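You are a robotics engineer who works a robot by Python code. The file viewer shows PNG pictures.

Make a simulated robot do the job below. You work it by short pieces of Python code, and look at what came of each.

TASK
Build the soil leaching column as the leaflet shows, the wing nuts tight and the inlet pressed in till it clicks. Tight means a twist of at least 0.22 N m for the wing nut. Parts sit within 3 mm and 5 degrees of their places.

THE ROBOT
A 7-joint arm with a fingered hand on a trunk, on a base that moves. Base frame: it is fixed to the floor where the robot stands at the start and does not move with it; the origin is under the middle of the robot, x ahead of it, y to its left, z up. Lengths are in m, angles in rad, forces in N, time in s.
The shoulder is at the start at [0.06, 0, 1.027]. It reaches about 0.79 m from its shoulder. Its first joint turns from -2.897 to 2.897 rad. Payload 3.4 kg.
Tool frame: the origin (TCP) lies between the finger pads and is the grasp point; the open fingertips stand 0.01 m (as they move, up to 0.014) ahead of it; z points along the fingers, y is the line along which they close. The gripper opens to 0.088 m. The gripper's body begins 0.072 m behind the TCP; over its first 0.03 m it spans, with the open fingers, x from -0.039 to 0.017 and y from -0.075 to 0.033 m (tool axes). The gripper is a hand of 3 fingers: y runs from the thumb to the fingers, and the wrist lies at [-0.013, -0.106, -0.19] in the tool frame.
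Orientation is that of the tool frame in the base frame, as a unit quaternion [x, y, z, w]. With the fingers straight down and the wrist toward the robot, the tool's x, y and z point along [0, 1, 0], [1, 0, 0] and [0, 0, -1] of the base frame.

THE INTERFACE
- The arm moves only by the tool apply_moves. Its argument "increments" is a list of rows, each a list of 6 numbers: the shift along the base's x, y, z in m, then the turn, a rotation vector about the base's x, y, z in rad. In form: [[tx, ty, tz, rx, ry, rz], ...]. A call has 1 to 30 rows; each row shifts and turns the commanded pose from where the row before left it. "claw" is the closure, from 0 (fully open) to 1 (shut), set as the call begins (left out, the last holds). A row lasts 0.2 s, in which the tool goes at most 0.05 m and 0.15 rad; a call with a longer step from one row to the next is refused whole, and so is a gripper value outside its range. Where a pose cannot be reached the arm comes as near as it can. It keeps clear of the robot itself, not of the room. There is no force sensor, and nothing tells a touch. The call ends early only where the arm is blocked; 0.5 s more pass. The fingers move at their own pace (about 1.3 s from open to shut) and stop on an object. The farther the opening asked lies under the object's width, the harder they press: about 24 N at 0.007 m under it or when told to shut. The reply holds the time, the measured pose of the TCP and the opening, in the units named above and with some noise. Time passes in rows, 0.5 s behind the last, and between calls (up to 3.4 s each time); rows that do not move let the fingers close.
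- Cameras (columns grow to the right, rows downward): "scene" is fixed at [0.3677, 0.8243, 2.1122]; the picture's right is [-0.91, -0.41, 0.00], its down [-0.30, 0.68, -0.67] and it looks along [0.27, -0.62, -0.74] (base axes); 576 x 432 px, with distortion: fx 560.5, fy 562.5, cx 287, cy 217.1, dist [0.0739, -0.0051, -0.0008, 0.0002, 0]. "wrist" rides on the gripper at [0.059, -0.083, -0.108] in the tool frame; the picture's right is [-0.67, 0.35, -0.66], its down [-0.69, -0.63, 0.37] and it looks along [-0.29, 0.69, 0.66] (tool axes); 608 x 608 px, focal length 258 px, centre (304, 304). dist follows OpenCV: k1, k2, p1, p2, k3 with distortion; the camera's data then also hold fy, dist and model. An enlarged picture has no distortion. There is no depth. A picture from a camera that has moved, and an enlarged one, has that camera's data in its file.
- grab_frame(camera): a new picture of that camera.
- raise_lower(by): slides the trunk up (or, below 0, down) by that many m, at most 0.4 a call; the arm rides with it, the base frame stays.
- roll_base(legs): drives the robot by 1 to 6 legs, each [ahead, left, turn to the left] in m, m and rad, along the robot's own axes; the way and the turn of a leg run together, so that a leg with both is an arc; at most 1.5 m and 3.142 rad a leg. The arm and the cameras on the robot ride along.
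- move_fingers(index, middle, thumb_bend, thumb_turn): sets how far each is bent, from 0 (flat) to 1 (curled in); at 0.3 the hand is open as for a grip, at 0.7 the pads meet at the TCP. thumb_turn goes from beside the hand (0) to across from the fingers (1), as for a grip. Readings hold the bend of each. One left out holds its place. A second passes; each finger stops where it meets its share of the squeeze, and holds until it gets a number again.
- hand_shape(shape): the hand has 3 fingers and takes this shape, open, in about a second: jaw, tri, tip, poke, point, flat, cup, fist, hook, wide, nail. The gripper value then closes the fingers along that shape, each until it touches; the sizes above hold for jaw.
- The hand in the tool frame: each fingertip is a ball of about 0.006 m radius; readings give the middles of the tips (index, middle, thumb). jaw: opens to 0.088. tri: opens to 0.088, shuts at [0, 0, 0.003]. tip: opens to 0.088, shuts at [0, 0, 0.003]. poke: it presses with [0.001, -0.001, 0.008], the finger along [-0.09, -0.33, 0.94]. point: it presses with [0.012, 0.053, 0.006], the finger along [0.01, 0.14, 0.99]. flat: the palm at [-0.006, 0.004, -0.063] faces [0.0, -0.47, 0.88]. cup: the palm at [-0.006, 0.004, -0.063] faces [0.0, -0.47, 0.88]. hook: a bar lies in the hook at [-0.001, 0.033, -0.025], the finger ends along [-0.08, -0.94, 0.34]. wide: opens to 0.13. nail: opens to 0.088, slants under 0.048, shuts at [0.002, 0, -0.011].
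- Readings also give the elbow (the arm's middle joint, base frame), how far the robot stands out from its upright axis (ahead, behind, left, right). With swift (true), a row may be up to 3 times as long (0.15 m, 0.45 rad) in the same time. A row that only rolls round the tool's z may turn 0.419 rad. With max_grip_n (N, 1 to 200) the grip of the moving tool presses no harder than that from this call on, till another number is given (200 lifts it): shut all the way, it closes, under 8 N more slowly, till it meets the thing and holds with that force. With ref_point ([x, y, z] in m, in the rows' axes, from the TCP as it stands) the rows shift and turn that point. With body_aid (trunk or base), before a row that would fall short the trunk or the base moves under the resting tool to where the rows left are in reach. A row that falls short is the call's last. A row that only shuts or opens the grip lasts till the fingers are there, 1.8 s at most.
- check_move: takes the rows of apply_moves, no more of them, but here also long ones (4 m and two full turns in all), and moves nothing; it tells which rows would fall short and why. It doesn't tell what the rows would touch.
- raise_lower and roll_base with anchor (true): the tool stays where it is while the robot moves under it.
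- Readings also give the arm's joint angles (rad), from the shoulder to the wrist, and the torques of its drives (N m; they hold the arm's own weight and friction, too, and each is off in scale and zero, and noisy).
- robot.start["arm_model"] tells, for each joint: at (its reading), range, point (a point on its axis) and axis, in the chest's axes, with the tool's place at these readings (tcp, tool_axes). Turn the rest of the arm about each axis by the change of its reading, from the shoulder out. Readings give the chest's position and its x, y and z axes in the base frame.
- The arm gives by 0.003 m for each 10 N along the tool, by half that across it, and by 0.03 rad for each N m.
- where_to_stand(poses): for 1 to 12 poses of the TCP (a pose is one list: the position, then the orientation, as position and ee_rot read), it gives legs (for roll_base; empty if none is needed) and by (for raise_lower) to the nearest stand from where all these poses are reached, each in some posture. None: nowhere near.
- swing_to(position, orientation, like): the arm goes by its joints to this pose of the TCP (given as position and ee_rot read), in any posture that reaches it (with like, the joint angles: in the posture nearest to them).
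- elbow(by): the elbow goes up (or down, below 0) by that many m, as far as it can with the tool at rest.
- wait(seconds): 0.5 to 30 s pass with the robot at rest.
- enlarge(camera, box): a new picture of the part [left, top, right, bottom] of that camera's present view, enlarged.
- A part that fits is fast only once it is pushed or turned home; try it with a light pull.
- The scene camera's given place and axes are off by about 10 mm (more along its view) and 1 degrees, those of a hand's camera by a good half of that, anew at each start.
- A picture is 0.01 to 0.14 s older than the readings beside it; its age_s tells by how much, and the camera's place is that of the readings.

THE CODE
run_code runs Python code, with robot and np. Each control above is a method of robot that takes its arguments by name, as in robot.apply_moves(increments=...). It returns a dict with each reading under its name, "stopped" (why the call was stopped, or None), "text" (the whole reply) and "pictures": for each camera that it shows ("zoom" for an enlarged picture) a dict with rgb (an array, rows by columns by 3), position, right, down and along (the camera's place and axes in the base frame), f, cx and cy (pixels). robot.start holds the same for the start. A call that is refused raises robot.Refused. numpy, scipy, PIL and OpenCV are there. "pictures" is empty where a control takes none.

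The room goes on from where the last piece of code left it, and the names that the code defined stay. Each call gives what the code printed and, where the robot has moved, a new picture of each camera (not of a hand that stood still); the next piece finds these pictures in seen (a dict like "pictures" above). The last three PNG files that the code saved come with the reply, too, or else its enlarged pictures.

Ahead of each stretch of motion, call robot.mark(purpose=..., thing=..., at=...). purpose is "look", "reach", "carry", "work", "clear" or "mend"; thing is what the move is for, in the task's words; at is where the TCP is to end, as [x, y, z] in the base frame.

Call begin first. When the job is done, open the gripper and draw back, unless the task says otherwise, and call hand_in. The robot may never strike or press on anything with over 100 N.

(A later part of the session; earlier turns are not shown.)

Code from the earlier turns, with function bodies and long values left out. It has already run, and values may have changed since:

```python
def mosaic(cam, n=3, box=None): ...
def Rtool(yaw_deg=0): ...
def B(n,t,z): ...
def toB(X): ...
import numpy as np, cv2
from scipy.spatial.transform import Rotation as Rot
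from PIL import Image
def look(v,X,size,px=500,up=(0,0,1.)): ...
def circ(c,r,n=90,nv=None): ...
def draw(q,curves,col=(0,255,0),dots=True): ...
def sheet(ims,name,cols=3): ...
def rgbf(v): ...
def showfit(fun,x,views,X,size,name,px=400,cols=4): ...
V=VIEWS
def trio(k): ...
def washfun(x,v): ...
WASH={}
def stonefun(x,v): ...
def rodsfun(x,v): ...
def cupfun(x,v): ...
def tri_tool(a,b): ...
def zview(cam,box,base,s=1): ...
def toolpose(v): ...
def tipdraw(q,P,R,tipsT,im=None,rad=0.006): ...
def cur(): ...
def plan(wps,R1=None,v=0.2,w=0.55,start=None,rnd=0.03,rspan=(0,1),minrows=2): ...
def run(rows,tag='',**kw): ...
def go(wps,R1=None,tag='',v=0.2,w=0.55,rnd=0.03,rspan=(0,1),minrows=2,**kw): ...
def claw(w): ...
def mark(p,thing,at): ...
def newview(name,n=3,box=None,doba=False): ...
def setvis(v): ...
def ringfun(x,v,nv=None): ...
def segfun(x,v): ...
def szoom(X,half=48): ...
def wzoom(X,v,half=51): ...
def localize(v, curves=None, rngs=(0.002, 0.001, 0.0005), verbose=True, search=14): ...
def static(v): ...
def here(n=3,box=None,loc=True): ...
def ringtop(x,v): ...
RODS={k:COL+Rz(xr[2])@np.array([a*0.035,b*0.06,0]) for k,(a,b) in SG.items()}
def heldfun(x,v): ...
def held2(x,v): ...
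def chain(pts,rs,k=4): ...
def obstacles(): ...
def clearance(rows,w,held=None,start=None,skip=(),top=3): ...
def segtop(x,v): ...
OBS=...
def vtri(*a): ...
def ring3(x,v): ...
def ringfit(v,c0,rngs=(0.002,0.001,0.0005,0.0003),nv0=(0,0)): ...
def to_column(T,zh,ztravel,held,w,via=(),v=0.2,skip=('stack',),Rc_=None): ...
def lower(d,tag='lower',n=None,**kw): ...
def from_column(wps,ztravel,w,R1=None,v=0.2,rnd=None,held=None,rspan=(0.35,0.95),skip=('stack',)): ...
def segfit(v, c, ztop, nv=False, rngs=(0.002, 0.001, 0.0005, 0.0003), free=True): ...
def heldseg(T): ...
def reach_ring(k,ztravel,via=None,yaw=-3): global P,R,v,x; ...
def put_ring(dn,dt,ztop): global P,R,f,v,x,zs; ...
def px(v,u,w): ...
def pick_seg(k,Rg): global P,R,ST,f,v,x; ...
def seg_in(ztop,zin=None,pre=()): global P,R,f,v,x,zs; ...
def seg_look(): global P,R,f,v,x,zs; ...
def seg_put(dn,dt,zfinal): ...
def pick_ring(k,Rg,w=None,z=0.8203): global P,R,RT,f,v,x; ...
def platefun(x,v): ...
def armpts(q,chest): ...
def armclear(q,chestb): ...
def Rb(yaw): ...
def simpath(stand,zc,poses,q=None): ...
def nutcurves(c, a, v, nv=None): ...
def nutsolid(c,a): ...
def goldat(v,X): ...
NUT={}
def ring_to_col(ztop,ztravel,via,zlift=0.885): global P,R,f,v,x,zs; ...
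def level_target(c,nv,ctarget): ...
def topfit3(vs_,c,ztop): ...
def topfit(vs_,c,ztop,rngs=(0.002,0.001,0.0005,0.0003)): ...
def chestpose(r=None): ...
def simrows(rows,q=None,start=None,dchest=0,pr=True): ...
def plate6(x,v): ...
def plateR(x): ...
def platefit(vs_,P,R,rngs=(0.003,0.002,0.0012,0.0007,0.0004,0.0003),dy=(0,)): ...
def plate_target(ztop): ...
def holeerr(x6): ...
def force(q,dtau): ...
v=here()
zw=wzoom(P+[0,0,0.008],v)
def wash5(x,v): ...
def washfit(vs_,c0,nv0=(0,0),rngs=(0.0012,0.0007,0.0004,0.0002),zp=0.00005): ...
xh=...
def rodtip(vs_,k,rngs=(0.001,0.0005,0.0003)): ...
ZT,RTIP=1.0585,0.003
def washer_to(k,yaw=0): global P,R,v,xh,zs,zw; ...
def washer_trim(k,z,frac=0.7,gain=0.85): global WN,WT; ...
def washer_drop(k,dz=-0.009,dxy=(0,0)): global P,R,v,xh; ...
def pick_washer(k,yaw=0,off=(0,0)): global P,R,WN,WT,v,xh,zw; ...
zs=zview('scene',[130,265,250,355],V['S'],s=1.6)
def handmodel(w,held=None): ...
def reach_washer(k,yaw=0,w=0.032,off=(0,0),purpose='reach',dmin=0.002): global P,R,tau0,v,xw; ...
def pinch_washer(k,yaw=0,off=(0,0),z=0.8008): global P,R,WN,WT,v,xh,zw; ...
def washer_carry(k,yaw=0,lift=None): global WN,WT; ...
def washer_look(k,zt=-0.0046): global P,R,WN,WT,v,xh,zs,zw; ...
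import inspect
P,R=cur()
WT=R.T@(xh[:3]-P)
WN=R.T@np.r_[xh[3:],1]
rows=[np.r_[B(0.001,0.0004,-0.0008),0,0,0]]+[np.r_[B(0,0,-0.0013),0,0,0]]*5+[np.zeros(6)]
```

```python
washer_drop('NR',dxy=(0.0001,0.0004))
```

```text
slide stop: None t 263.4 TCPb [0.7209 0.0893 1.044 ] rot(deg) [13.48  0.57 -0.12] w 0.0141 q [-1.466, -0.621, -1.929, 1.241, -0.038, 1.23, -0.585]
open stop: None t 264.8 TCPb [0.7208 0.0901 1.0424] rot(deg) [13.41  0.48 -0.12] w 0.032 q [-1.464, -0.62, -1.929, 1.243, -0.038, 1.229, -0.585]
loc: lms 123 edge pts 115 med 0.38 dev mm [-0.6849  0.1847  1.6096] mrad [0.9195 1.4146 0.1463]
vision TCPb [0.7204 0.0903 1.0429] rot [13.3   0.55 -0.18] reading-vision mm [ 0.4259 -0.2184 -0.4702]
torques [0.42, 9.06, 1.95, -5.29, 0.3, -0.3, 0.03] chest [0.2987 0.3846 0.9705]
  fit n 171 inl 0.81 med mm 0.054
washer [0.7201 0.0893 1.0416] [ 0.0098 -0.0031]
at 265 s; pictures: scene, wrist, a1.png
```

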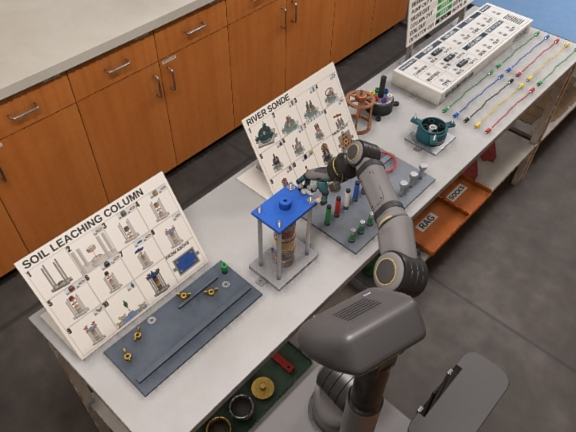

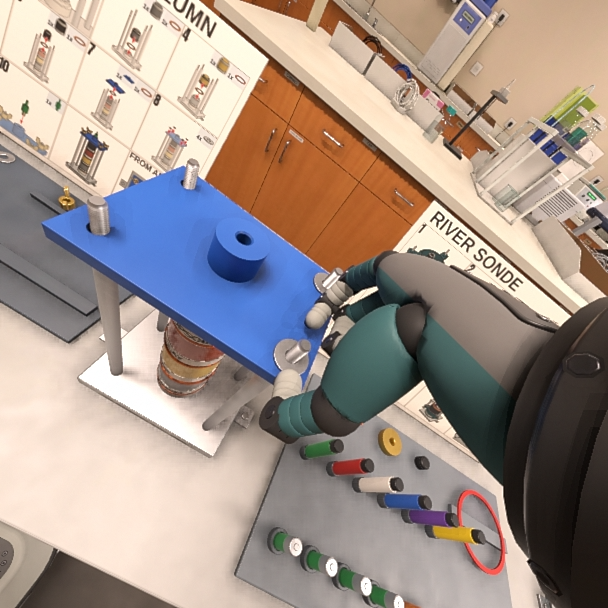

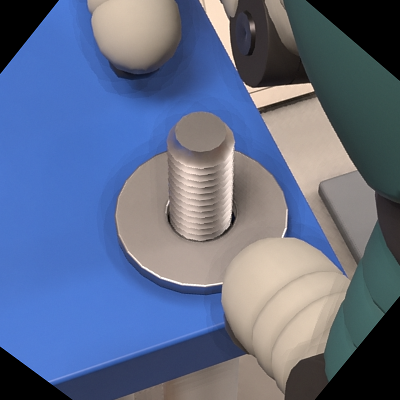

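```python
print({k:toB(x[:3]) for k,x in WASH.items()}); print({k:(toB(np.r_[o[0],0])[:2].round(4),o[1],o[2]) for k,o in OBS.items() if not k.startswith('pl') and not k.startswith('bar')})
def dry(k,yaw,w=0.030,off=(0,0)):
    P,R=cur(); p=toB(P); c=WASH[k]; R1=Rtool(yaw); tg=np.r_[c[:2],0.824]+B(off[0],off[1],0)-R1@[0.002,-0.0005,0]; g=toB(tg)
    rows=plan([B(p[0],p[1],1.09),B(0.79,0.33 if g[1]>0.35 else 0.315,1.085),B(g[0],g[1],0.89),tg],R1,v=0.21,rnd=[0.025,0.06,0.035],rspan=(0.08,0.85))
    print(k,yaw); d=clearance(rows[2:],w,start=(P+rows[:2,:3].sum(0),Rot.from_rotvec(rows[:2,3:].sum(0)).as_matrix()@R),top=4); simrows(rows)
    clearance([[0,0,-0.02,0,0,0]],w,start=(tg,R1),top=5)
for y in (0,20,40,55,70,90): dry('wa3',y)
```

```text
{'wa1': array([0.8177, 0.3218, 0.8093]), 'wa3': array([0.8769, 0.5329, 0.8094])}
{'stack': (array([0.7549, 0.1495]), 0.016, 1.0622), 'inlet': (array([0.8505, 0.294 ]), 0.008, 0.842), 'sonde': (array([ 0.748, -0.609]), 0.062, 0.862), 'stud1': (array([ 0.82 , -0.603]), 0.012, 0.881), 'stud2': (array([ 0.706, -0.547]), 0.012, 0.881), 'stud3': (array([ 0.718, -0.672]), 0.014, 0.881), 'head': (array([ 0.989, -0.63 ]), 0.053, 0.865), 'post': (array([ 0.9876, -0.63  ]), 0.011, 0.945), 'cage': (array([ 0.9853, -0.4933]), 0.056, 0.958), 'box0': (array([ 0.85, -0.82]), 0.031, 0.861), 'box1': (array([ 0.875, -0.82 ]), 0.031, 0.861), 'box2': (array([ 0.9 , -0.82]), 0.031, 0.861), 'box3': (array([ 0.925, -0.82 ]), 0.031, 0.861), 'box4': (array([ 0.95, -0.82]), 0.031, 0.861), 'box5': (array([ 0.975, -0.82 ]), 0.031, 0.861), 'box6': (array([ 1.  , -0.82]), 0.031, 0.861), 'box7': (array([ 1.025, -0.82 ]), 0.031, 0.861), 'box8': (array([ 1.05, -0.82]), 0.031, 0.861), 'n1': (array([0.8239, 0.3699]), 0.0085, 0.8185), 'n1w0': (array([0.8157, 0.3539]), 0.003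, 0.8275), 'n1w1': (array([0.818 , 0.3583]), 0.003, 0.8275), 'n1w2': (array([0.8298, 0.3815]), 0.003, 0.8275), 'n1w3': (array([0.832, 0.386]), 0.003, 0.8275), 'n2': (array([0.8696, 0.4283]), 0.0085, 0.8185), 'n2w0': (array([0.8566, 0.4159]), 0.003, 0.8275), 'n2w1': (array([0.8602, 0.4193]), 0.003, 0.8275), 'n2w2': (array([0.879 , 0.4373]), 0.003, 0.8275), 'n2w3': (array([0.8826, 0.4407]), 0.003, 0.8275), 'n3': (array([0.8637, 0.5866]), 0.0085, 0.8185), 'n3w0': (array([0.8745, 0.5722]), 0.003, 0.8275), 'n3w1': (array([0.8715, 0.5762]), 0.003, 0.8275), 'n3w2': (array([0.8559, 0.597 ]), 0.003, 0.8275), 'n3w3': (array([0.8529, 0.601 ]), 0.003, 0.8275), 'n4': (array([0.834 , 0.6396]), 0.0085, 0.8185), 'n4w0': (array([0.8515, 0.6354]), 0.003, 0.8275), 'n4w1': (array([0.8467, 0.6366]), 0.003, 0.8275), 'n4w2': (array([0.8214, 0.6426]), 0.003, 0.8275), 'n4w3': (array([0.8165, 0.6437]), 0.003, 0.8275), 'inlet2': (array([0.8505, 0.294 ]), 0.003, 0.855)}
wa3 0
clear: [('leaf1', 14, 'index', 15), ('NR', 28, 'thumb', 0), ('stack', 31, 'index', 1), ('NL', 34, 'thumb', 3)] rows 16
sim: q [-0.91  0.7  -0.77  1.67  0.64  0.36 -0.12] err 0.0 forearm (0.167, 'NR', 0) elbow [0.493 0.514 1.155] min|q6| 0.36 min q4 1.13
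clear: [('leaf1', 4, 'index', 0), ('n3w0', 35, 'thumb', 0), ('n3w1', 37, 'thumb', 0), ('n3', 40, 'thumb', 0), ('n3w2', 55, 'thumb', 0)] rows 1
wa3 20
clear: [('leaf1', 16, 'index', 15), ('NR', 28, 'thumb', 0), ('stack', 31, 'index', 1), ('n3w0', 32, 'index', 15)] rows 16
sim: q [-2.86 -0.66 -2.49  1.66 -0.79  0.36  0.46] err 8.2 forearm (0.157, 'NL', 10) elbow [0.538 0.352 1.16 ] min|q6| 0.36 min q4 1.13
clear: [('leaf1', 6, 'index', 0), ('n3w0', 31, 'index', 0), ('n3w1', 36, 'index', 0), ('n3', 44, 'index', 0), ('bar33', 49, 'thumb', 0)] rows 1
wa3 40
clear: [('leaf1', 21, 'index', 15), ('n3w0', 24, 'index', 15), ('NR', 28, 'thumb', 0), ('n3w1', 29, 'index', 15)] rows 16
sim: q [-2.7  -0.8  -2.3   1.57 -0.46  0.44 -0.28] err 0.0 forearm (0.131, 'NL', 17) elbow [0.552 0.319 1.137] min|q6| 0.44 min q4 1.13
clear: [('leaf1', 11, 'index', 0), ('n3w0', 22, 'index', 0), ('n3w1', 26, 'index', 0), ('n3', 34, 'index', 0), ('bar33', 37, 'thumb', 0)] rows 1
wa3 55
clear: [('n3w0', 18, 'index', 15), ('n3w1', 22, 'index', 15), ('leaf1', 26, 'middle', 15), ('NR', 28, 'thumb', 0)] rows 16
sim: q [-2.63 -0.94 -2.17  1.45 -0.4   0.61 -0.66] err 0.0 forearm (0.104, 'NL', 17) elbow [0.566 0.299 1.109] min|q6| 0.61 min q4 1.13
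clear: [('n3w0', 13, 'index', 0), ('leaf1', 16, 'middle', 0), ('n3w1', 17, 'index', 0), ('n3', 26, 'index', 0), ('bar33', 30, 'thumb', 0)] rows 1
wa3 70
clear: [('n3w0', 12, 'index', 15), ('n3w1', 15, 'index', 15), ('n3', 27, 'index', 15), ('NR', 28, 'thumb', 0)] rows 16
sim: q [-2.64 -1.07 -2.09  1.28 -0.39  0.83 -0.95] err 0.0 forearm (0.09, 'NL', 17) elbow [0.581 0.294 1.081] min|q6| 0.83 min q4 1.13
clear: [('n3w0', 4, 'index', 0), ('n3w1', 8, 'index', 0), ('n3', 17, 'index', 0), ('leaf1', 20, 'middle', 0), ('bar33', 28, 'thumb', 0)] rows 1
wa3 90
clear: [('n3w0', 7, 'index', 18), ('n3w1', 10, 'index', 18), ('n3', 21, 'index', 18), ('NR', 25, 'thumb', 0)] rows 19
sim: q [-2.75 -1.23 -2.02  0.99 -0.41  1.17 -1.28] err 0.0 forearm (0.081, 'NL', 14) elbow [0.602 0.315 1.045] min|q6| 1.17 min q4 0.93
clear: [('n3w0', -6, 'index', 0), ('n3w1', -2, 'index', 0), ('n3', 8, 'index', 0), ('n3w2', 22, 'index', 0), ('leaf1', 27, 'middle', 0)] rows 1
at 265 s; pictures: none, as the robot has not moved
```

```python
def rows_reach(start,k,yaw,off=(0,0)):
    P,R=start; p=toB(P); c=WASH[k]; R1=Rtool(yaw); tg=np.r_[c[:2],0.824]+B(off[0],off[1],0)-R1@[0.002,-0.0005,0]; g=toB(tg)
    wp=[B(p[0],p[1],1.09),B(0.79,0.33 if g[1]>0.35 else 0.315,1.085),B(g[0],g[1],0.89),tg]
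    return plan(wp,R1,v=0.21,start=start,rnd=[0.025,0.06,0.035],rspan=(0.08,0.85))
def rows_carry(start,k,yaw):
    P,R=start; p=toB(P); R1=Rtool(yaw); tg=RODS[k]+[0,0,ZT+0.01]; g=toB(tg)
    return plan([B(p[0],p[1],0.875),B(0.785,max(0.315,min(p[1],0.35)),1.085),B(g[0],g[1],1.085),tg],R1,v=0.18,start=start,rnd=[0.03,0.06,0.02],rspan=(0.03,0.6))
for yc in (0,25,55):
    print('--- yaw at FL',yc)
    st=cur(); q,st=simrows(rows_reach(st,'wa3',55),start=st)
    rw=rows_carry(st,'FL',yc); clearance(rw,0.022,start=st,skip=('FL',)); q,st=simrows(rw,q,st)
    rw=rows_reach(st,'wa1',7); clearance(rw,0.03,start=st,skip=('FL',),top=5); q,st=simrows(rw,q,st)
    rw=rows_carry(st,'NL',7); clearance(rw,0.022,start=st,skip=('NL',)); q,st=simrows(rw,q,st)
for y in (-30,-20,-10,0,5,10,15):
    R1=Rtool(y); tg=np.r_[WASH['wa1'][:2],0.804]-R1@[0.002,-0.0005,0]; print(y,end=' ')
    clearance([[0,0,-0.0001,0,0,0]],0.028,start=(tg,R1),top=6)
```

```text
--- yaw at FL 0
sim: q [-2.63 -0.94 -2.17  1.45 -0.4   0.61 -0.66] err 0.0 forearm (0.104, 'NL', 17) elbow [0.566 0.299 1.109] min|q6| 0.61 min q4 1.13
clear: [('n3w0', 19, 'index', 0), ('n3w1', 24, 'index', 0), ('leaf1', 27, 'middle', 0)] rows 18
sim: q [-1.9  -0.16 -2.32  1.46  0.19  0.99 -0.52] err 0.0 forearm (0.106, 'NL', 0) elbow [0.404 0.33  1.224] min|q6| 0.61 min q4 1.43
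clear: [('inlet2', 7, 'middle', 10), ('inlet', 8, 'middle', 10), ('pl2', 9, 'wrist', 9), ('bar0', 17, 'index', 10), ('bar1', 17, 'index', 10)] rows 11
sim: q [-2.27 -0.43 -2.43  2.   -0.15  0.21 -0.29] err 0.0 forearm (0.037, 'NL', 10) elbow [0.461 0.296 1.196] min|q6| 0.21 min q4 1.42
clear: [('inlet2', 7, 'middle', 0), ('pl2', 9, 'wrist', 0), ('inlet', 10, 'middle', 0)] rows 13
sim: q [-1.65  0.11 -2.36  1.68  0.6   1.14 -0.98] err 0.0 forearm (0.037, 'NL', 1) elbow [0.383 0.39  1.232] min|q6| 0.23 min q4 1.62
--- yaw at FL 25
sim: q [-2.63 -0.94 -2.17  1.45 -0.4   0.61 -0.66] err 0.0 forearm (0.104, 'NL', 17) elbow [0.566 0.299 1.109] min|q6| 0.61 min q4 1.13
clear: [('n3w0', 20, 'index', 0), ('n3w1', 24, 'index', 0), ('stack', 27, 'thumb', 15)] rows 16
sim: q [-1.72 -0.51 -1.9   1.27 -0.04  1.2  -0.78] err 0.0 forearm (0.106, 'NL', 0) elbow [0.411 0.254 1.193] min|q6| 0.63 min q4 1.24
clear: [('inlet2', 7, 'middle', 10), ('inlet', 8, 'middle', 10), ('pl2', 9, 'wrist', 9), ('bar0', 17, 'index', 10), ('bar1', 17, 'index', 10)] rows 11
sim: q [-2.22 -0.45 -2.36  2.   -0.3   0.21 -0.15] err 0.0 forearm (0.037, 'NL', 10) elbow [0.46  0.288 1.194] min|q6| 0.21 min q4 1.23
clear: [('inlet2', 7, 'middle', 0), ('pl2', 9, 'wrist', 0), ('inlet', 10, 'middle', 0)] rows 13
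sim: q [-1.48  0.14 -2.22  1.68  0.64  1.16 -1.  ] err 0.0 forearm (0.037, 'NL', 1) elbow [0.388 0.395 1.232] min|q6| 0.24 min q4 1.62
--- yaw at FL 55
sim: q [-2.63 -0.94 -2.17  1.45 -0.4   0.61 -0.66] err 0.0 forearm (0.104, 'NL', 17) elbow [0.566 0.299 1.109] min|q6| 0.61 min q4 1.13
clear: [('stack', 19, 'thumb', 15), ('n3w0', 20, 'index', 0), ('n3w1', 24, 'index', 0)] rows 16
sim: q [-1.99 -0.81 -1.85  0.87 -0.21  1.62 -1.13] err 0.0 forearm (0.106, 'NL', 0) elbow [0.468 0.219 1.144] min|q6| 0.63 min q4 0.84
clear: [('inlet2', 7, 'middle', 11), ('inlet', 8, 'middle', 11), ('pl2', 9, 'wrist', 10), ('bar0', 17, 'index', 11), ('bar1', 17, 'index', 11)] rows 12
sim: q [-2.21 -0.46 -2.36  2.   -0.32  0.21 -0.14] err 0.0 forearm (0.037, 'NL', 11) elbow [0.459 0.287 1.194] min|q6| 0.21 min q4 0.82
clear: [('inlet2', 7, 'middle', 0), ('pl2', 9, 'wrist', 0), ('inlet', 10, 'middle', 0)] rows 13
sim: q [-1.49  0.14 -2.23  1.68  0.64  1.16 -1.  ] err 0.0 forearm (0.037, 'NL', 1) elbow [0.388 0.395 1.232] min|q6| 0.24 min q4 1.62
-30 clear: [('inlet', -6, 'index', 0), ('inlet2', -1, 'index', 0), ('bar0', 11, 'index', 0), ('bar1', 14, 'index', 0), ('bar2', 17, 'index', 0), ('n1w0', 18, 'thumb', 0)] rows 1
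-20 clear: [('inlet', -2, 'middle', 0), ('inlet2', 2, 'middle', 0), ('bar0', 6, 'index', 0), ('bar1', 9, 'index', 0), ('bar2', 13, 'index', 0), ('bar3', 16, 'index', 0)] rows 1
-10 clear: [('inlet', -2, 'middle', 0), ('inlet2', 1, 'middle', 0), ('bar0', 2, 'index', 0), ('bar1', 5, 'index', 0), ('bar2', 8, 'index', 0), ('bar3', 12, 'index', 0)] rows 1
0 clear: [('inlet', -1, 'middle', 0), ('bar0', 0, 'index', 0), ('bar1', 1, 'index', 0), ('inlet2', 2, 'middle', 0), ('bar2', 4, 'index', 0), ('bar3', 7, 'index', 0)] rows 1
5 clear: [('bar0', -1, 'index', 0), ('bar1', 0, 'index', 0), ('inlet', 1, 'middle', 0), ('bar2', 2, 'index', 0), ('inlet2', 4, 'middle', 0), ('bar3', 5, 'index', 0)] rows 1
10 clear: [('bar0', -1, 'index', 0), ('bar1', 0, 'index', 0), ('bar2', 1, 'index', 0), ('inlet', 3, 'middle', 0), ('pl2', 3, 'wrist', 0), ('bar3', 3, 'index', 0)] rows 1
15 clear: [('pl2', -6, 'wrist', 0), ('bar1', -1, 'index', 0), ('bar0', 0, 'index', 0), ('bar2', 0, 'index', 0), ('bar3', 2, 'index', 0), ('bar4', 4, 'index', 0)] rows 1
at 265 s; pictures: none, as the robot has not moved
```

```python
ok=reach_washer('wa3',55,w=0.030); print(ok)
zw=wzoom(WASH['wa3'][:3]+[0,0,0.008],v); sheet([look(zw,WASH['wa3'][:3]+[0,0,0.005],0.07,500)['rgb']],'a1')
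```

```text
clear: [('n3w0', 18, 'index', 15), ('n3w1', 22, 'index', 15), ('leaf1', 26, 'index', 15), ('NR', 29, 'thumb', 0)] rows 16
sim: q [-2.63 -0.94 -2.17  1.45 -0.4   0.61 -0.66] err 0.0 forearm (0.104, 'NL', 17) elbow [0.566 0.299 1.109] min|q6| 0.61 min q4 1.13
every row is in reach
to wa3 stop: None t 269.9 TCPb [0.8792 0.5314 0.8243] rot(deg) [-0.12  0.24 54.76] w 0.0312 q [-2.618, -0.951, -2.145, 1.443, -0.436, 0.627, -0.63]
[[0.0008, 0.0207, -0.0107], [-0.007, -0.0029, -0.0399], [0.0004, -0.0222, -0.0123]]
loc: lms 63 edge pts 10 med 0.61 dev mm [ 1.5311 -2.1175  0.487 ] mrad [ 0.9276  1.795  -2.7253]
vision TCPb [0.8794 0.5312 0.824 ] rot [-0.26  0.12 54.83] reading-vision mm [-0.2443  0.1891  0.2531]
torques [0.89, 12.4, 2.84, -4.05, 0.19, -0.43, 0.07] chest [0.2993 0.3852 0.9707]
  fit n 190 inl 0.91 med mm 0.039
[0.8768 0.5328 0.    ] [0.8769 0.5329 0.8094]
True
at 270 s; pictures: scene, wrist, a1.png
```

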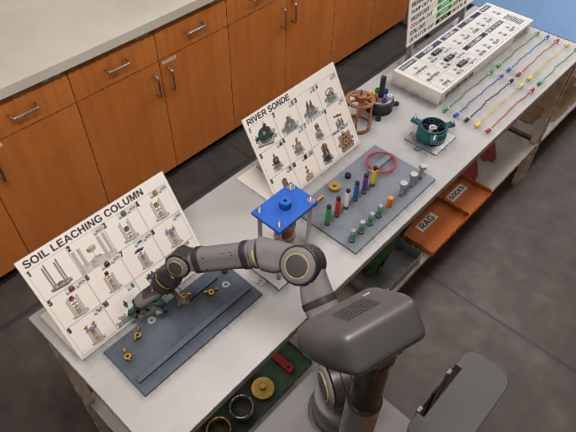

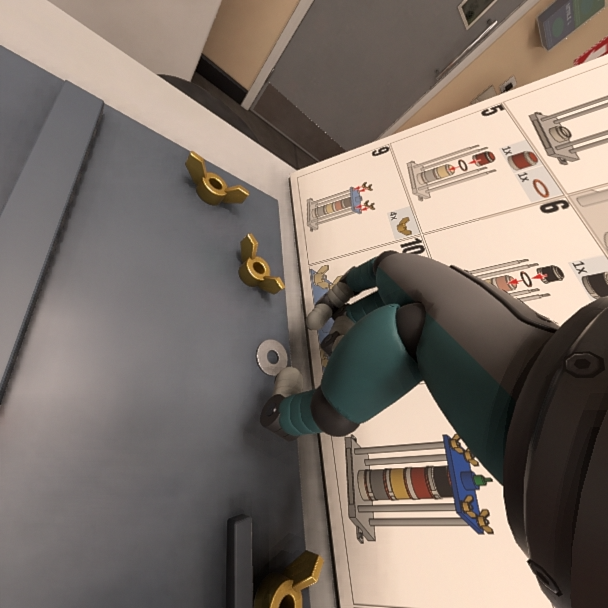

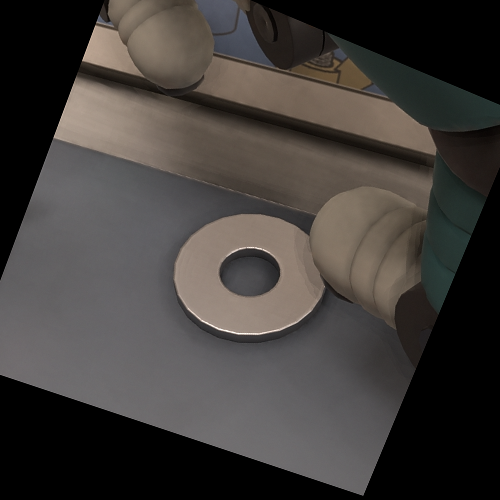

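```python
V_wa3=v; print(NUT)
pinch_washer('wa3',55)
```

```text
{'n1': array([0.8978, 0.0974, 0.8179, 0.7855]), 'n2': array([0.9594, 0.1388, 0.8181, 0.4473]), 'n3': array([1.0026, 0.2912, 0.8179, 1.8985]), 'n4': array([0.9908, 0.3507, 0.8177, 2.5935])}
down stop: None t 271.6 TCPb [0.8788 0.5332 0.8029] rot(deg) [-0.1   0.07 55.17] w 0.0308 q [-2.625, -0.993, -2.161, 1.454, -0.457, 0.583, -0.642]
F [ 0.4999 -1.755   5.326 ]
close stop: None t 274.0 TCPb [0.8789 0.5327 0.8033] rot(deg) [-0.17 -0.03 55.27] w 0.0165 q [-2.625, -0.993, -2.161, 1.452, -0.457, 0.588, -0.644]
[[0.0024, 0.0135, -0.0117], [-0.0065, -0.003, -0.0468], [0.0018, -0.0155, -0.0116]]
loc: lms 56 edge pts 10 med 0.66 dev mm [-0.4139 -0.6053  0.4662] mrad [ 0.8801 -0.0433 -0.3106]
vision TCPb [0.879  0.5315 0.8033] rot [-0.2  -0.04 55.28] reading-vision mm [-0.1456  1.1869  0.0048]
torques [0.02, 10.17, 1.86, -2.51, 0.02, -0.04, 0.01] chest [0.299  0.3851 0.9707]
  fit n 181 inl 0.85 med mm 0.031
on mat [0.8773 0.5325 0.809 ] [ 0.0019 -0.0001 -0.0057] tilt [-0.0028 -0.0032  1.    ]
at 274 s; pictures: scene, wrist, a1.png
```

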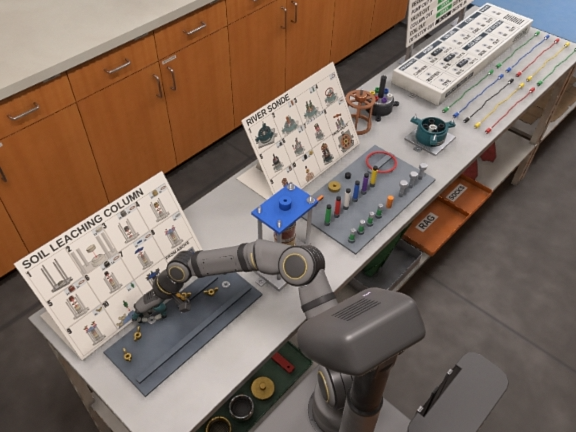

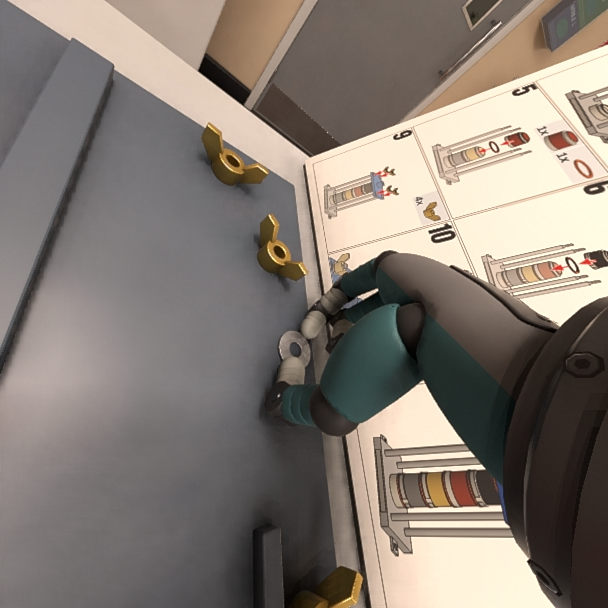

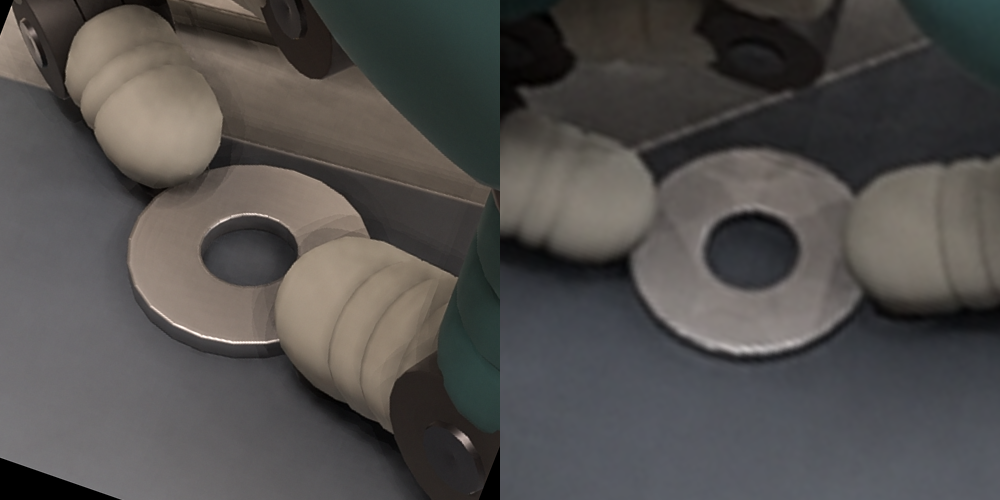

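```python
WASH.pop('wa3'); washer_carry('FL',yaw=30)
```

```text
clear: [('stack', 18, 'thumb', 15), ('n3w0', 21, 'index', 0), ('pl5', 23, 'thumb', 15)] rows 16
sim: q [-1.73 -0.61 -1.81  1.24 -0.14  1.24 -0.81] err 0.0 forearm (0.1, 'NL', 0) elbow [0.415 0.235 1.18 ] min|q6| 0.6 min q4 1.17
every row is in reach
to FL stop: None t 278.6 TCPb [0.79   0.2089 1.0578] rot(deg) [ 0.26 -0.04 29.6 ] w 0.0001 q [-1.714, -0.653, -1.756, 1.239, -0.204, 1.246, -0.771]
loc: lms 281 edge pts 42 med 0.22 dev mm [-0.1049 -0.7318 -0.0908] mrad [ 0.4718 -0.4264 -0.7022]
vision TCPb [0.7905 0.2086 1.0585] rot [ 0.23 -0.08 29.85] reading-vision mm [-0.524   0.3445 -0.718 ]
torques [0.33, 9.08, 2.17, -4.88, 0.26, -0.32, 0.05] chest [0.2989 0.3847 0.9709]
  fit n 85 inl 0.67 med mm 0.079
  fit n 244 inl 0.34 med mm 0.284
washer [0.7881 0.2098 1.0655] tilt [0.0236 0.2052] raw in tool [ 0.0036 -0.0033 -0.0093] err mm [-1.98  0.15]
at 279 s; pictures: scene, wrist, a1.png
```

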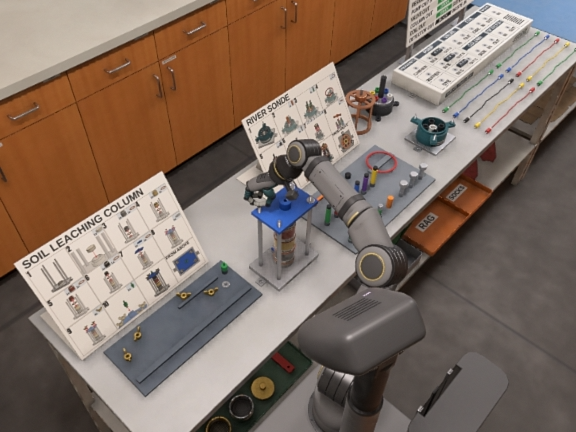

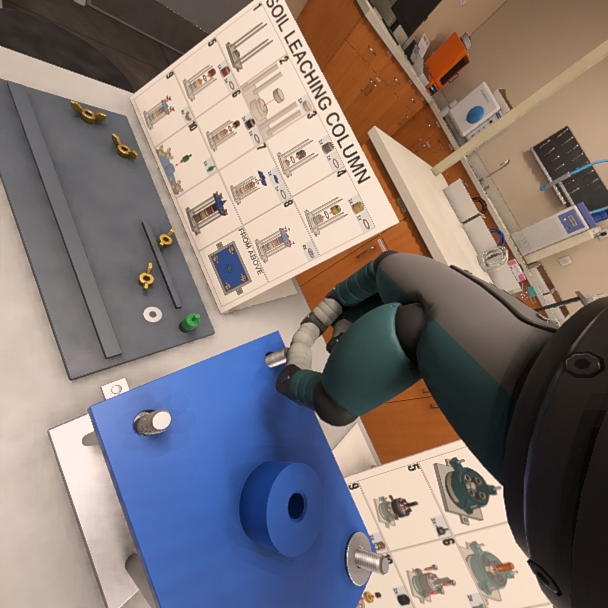

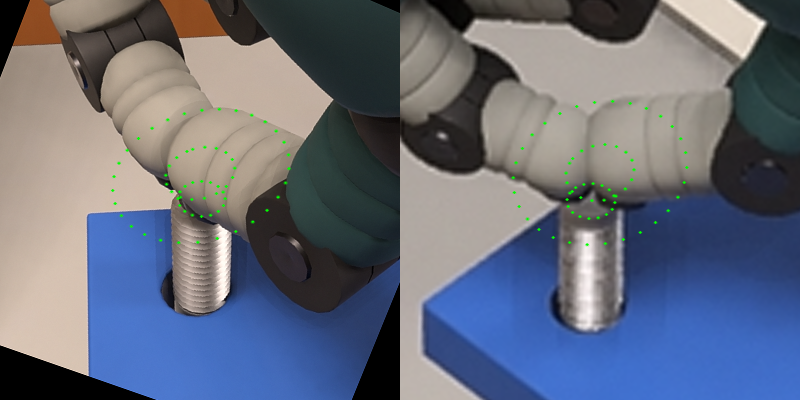

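```python
ims=[]
for box in ([100,255,228,351],[170,220,298,316],[130,300,258,396]):
    z=robot.enlarge(camera='scene',box=box)['pictures']['zoom']['rgb']; ims.append(z)
sheet(ims,'a1',cols=2)
Image.fromarray(v['rgb']).save('a2.png'); print(v['rgb'].shape)
```

```text
(1777, 1777, 3)
at 279 s; pictures: a1.png, a2.png
```

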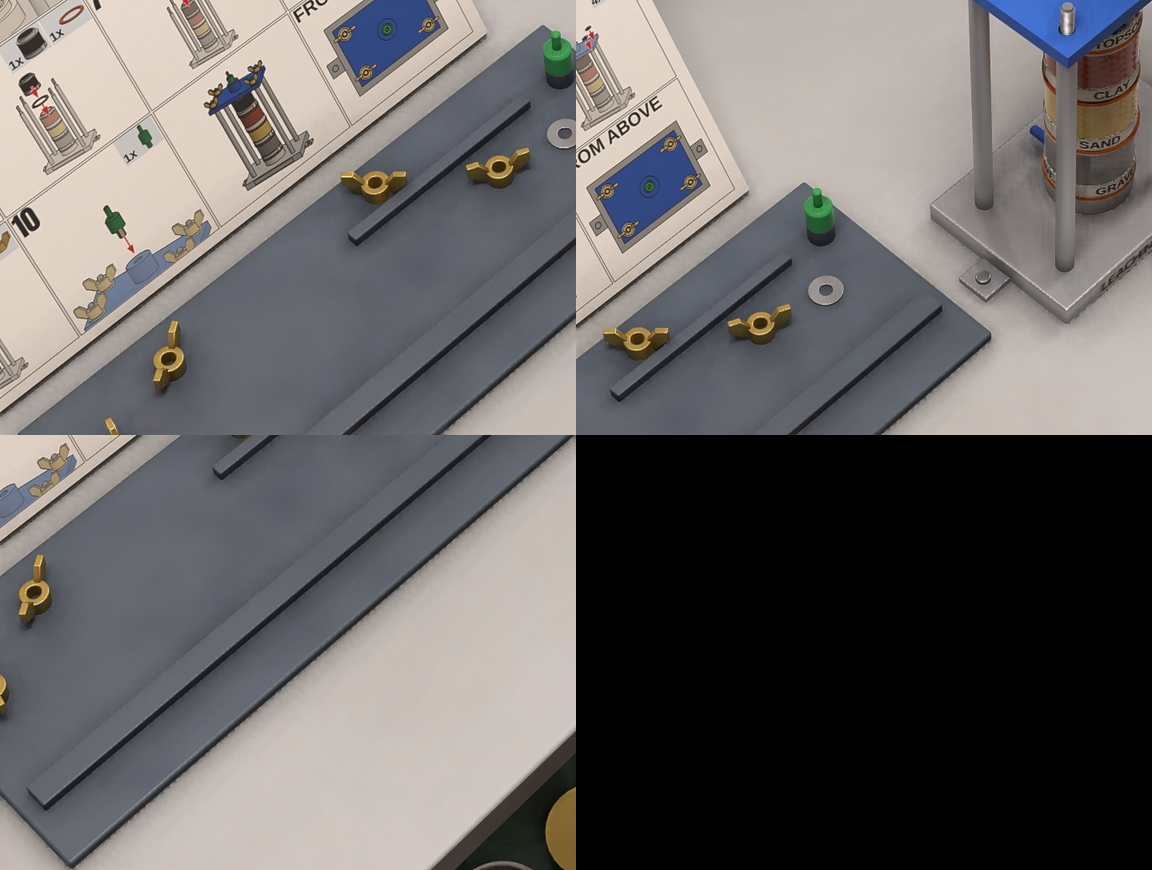

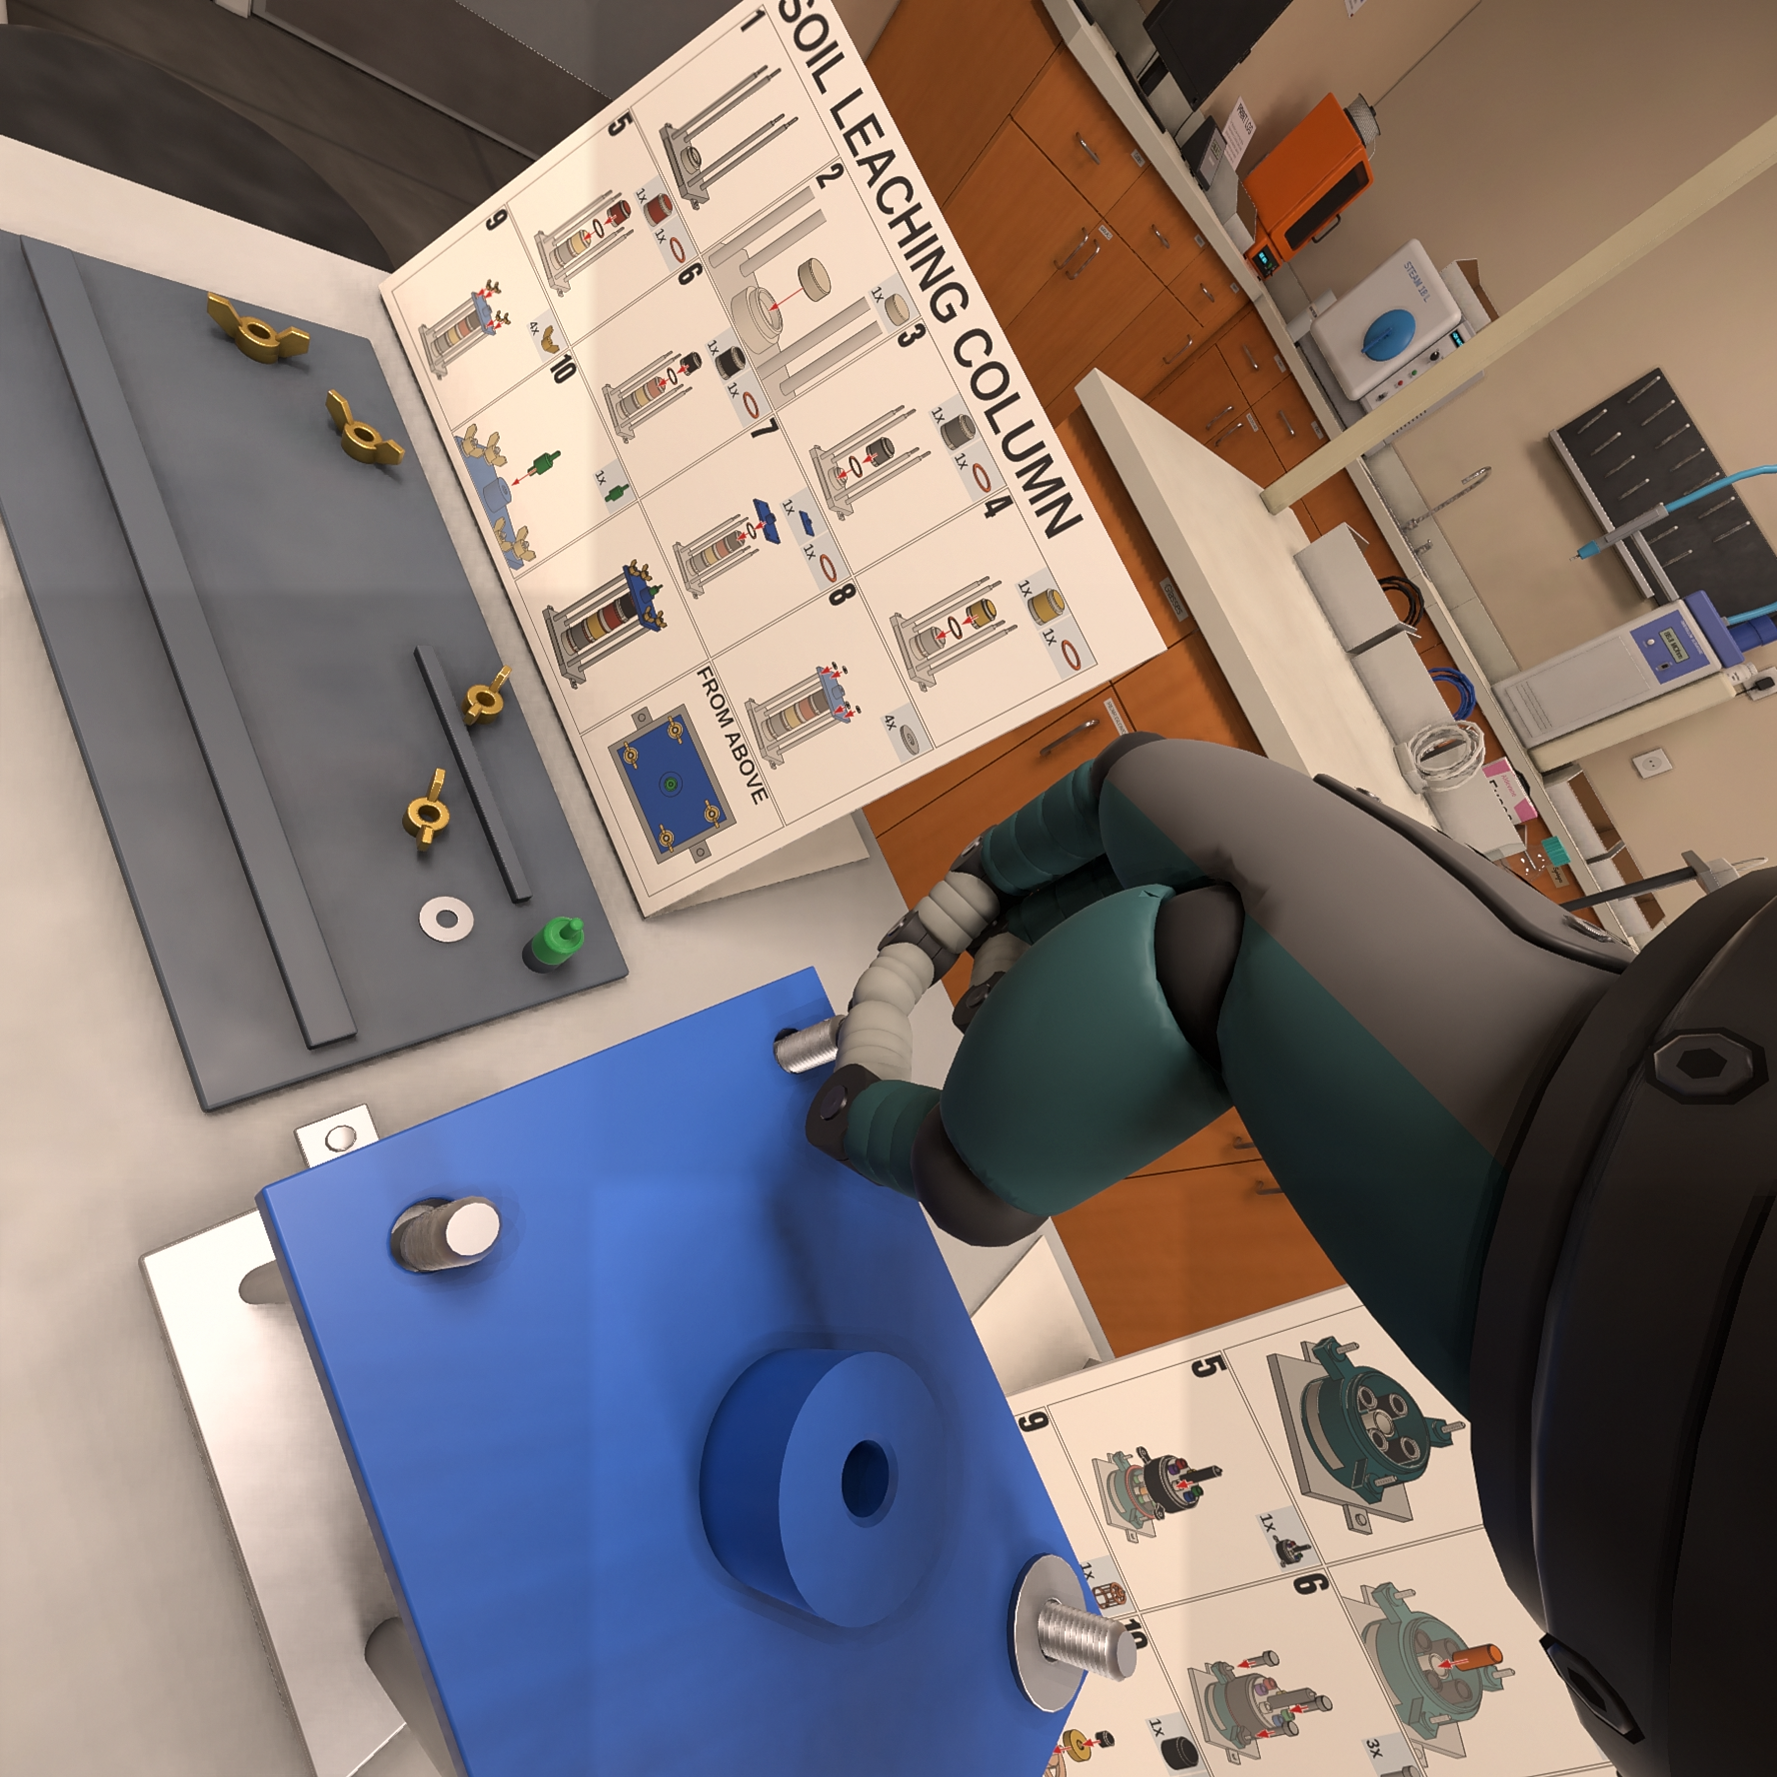

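```python
V_empty=v
sm=mosaic('scene',4); print(sm['rgb'].shape); SM1=sm
im=sm['rgb']; H,W=im.shape[:2]
Image.fromarray(im[int(H*0.35):,:int(W*0.5)]).save('a1.png')
Image.fromarray(im[int(H*0.2):int(H*0.75),int(W*0.33):int(W*0.8)]).save('a2.png')
print([k for k in V.keys()], V['S']['rgb'].shape)
```

```text
(1682, 2236, 3)
['w0', 'w1', 'w2', 'S', 'w3', 'w4', 'w5', 'w6', 'w7', 'w8'] (1682, 2236, 3)
at 279 s; pictures: a1.png, a2.png
```

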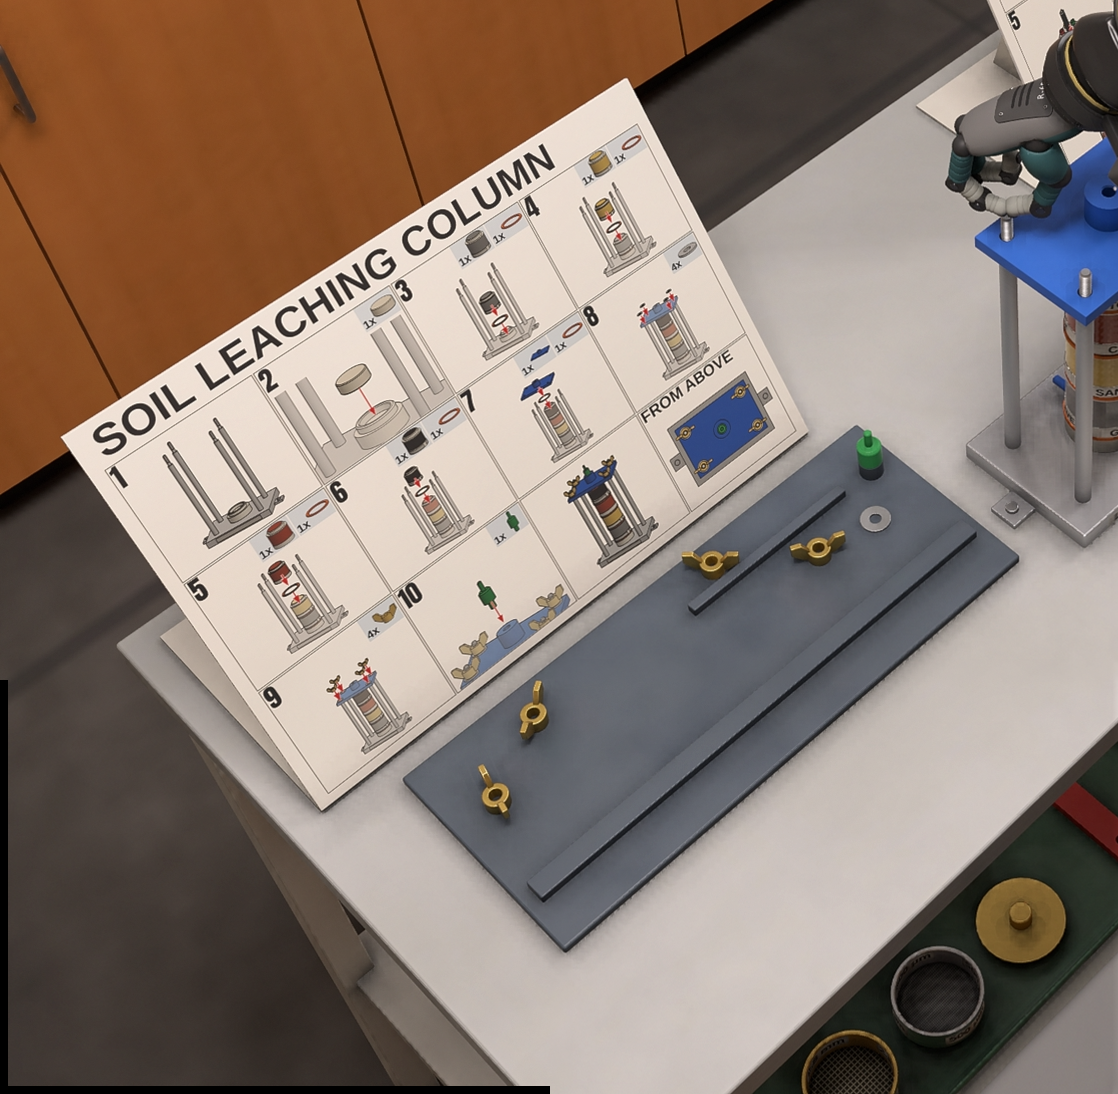

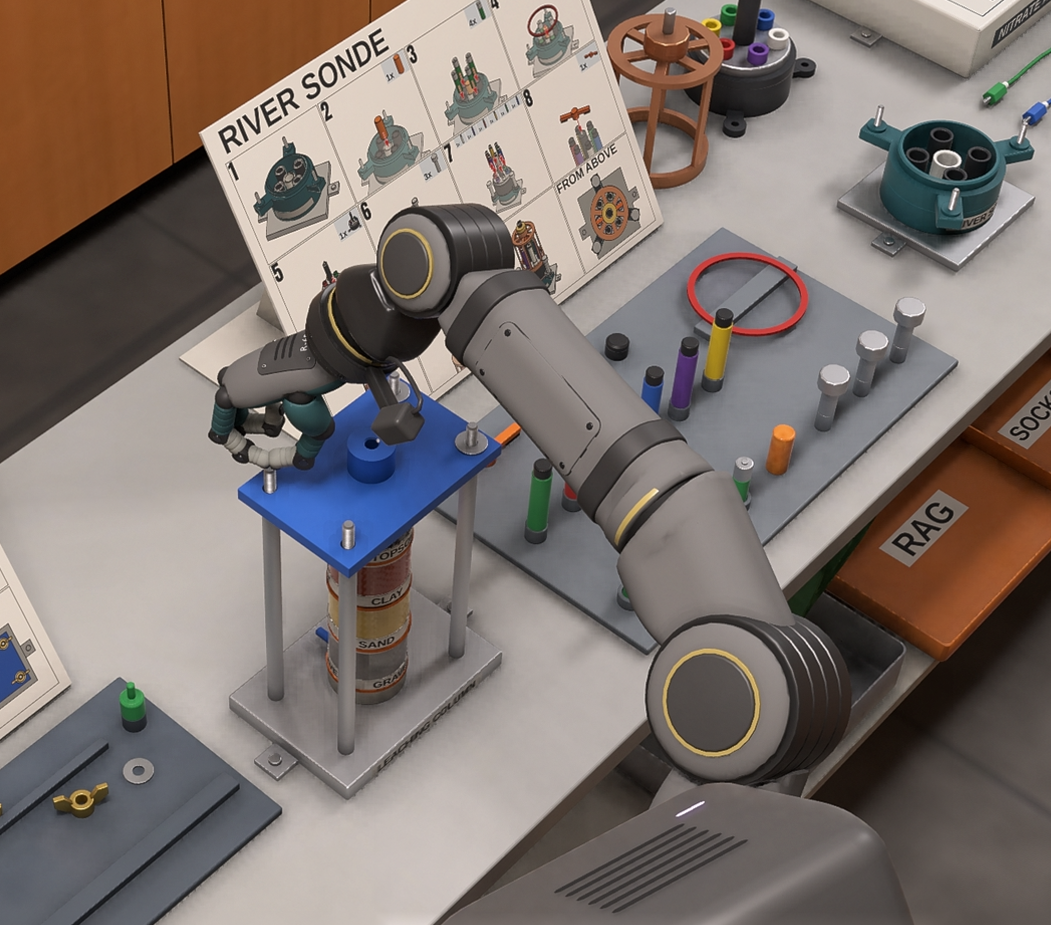

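```python
a=cv2.GaussianBlur(V['S']['rgb'].astype(np.float32),(0,0),2.0); b=cv2.GaussianBlur(sm['rgb'].astype(np.float32),(0,0),2.0)
# local gain
g=cv2.GaussianBlur(b,(0,0),25)/(cv2.GaussianBlur(a,(0,0),25)+1)
d=np.abs(b-a*g).max(2)
Image.fromarray(np.clip(d*6,0,255).astype(np.uint8)).resize((1490,1121)).save('a1.png')
Image.fromarray(np.clip((sm['rgb'][800:,900:]/255.)**0.6*255,0,255).astype(np.uint8)).save('a2.png')
P,R=cur(); zs=szoom(P+[0,0,0.03],30); zw=wzoom(P+[0,0,0.03],v,60)
sheet([zs['rgb'],zw['rgb']],'a3')
```

```text
at 279 s; pictures: a1.png, a2.png, a3.png
```

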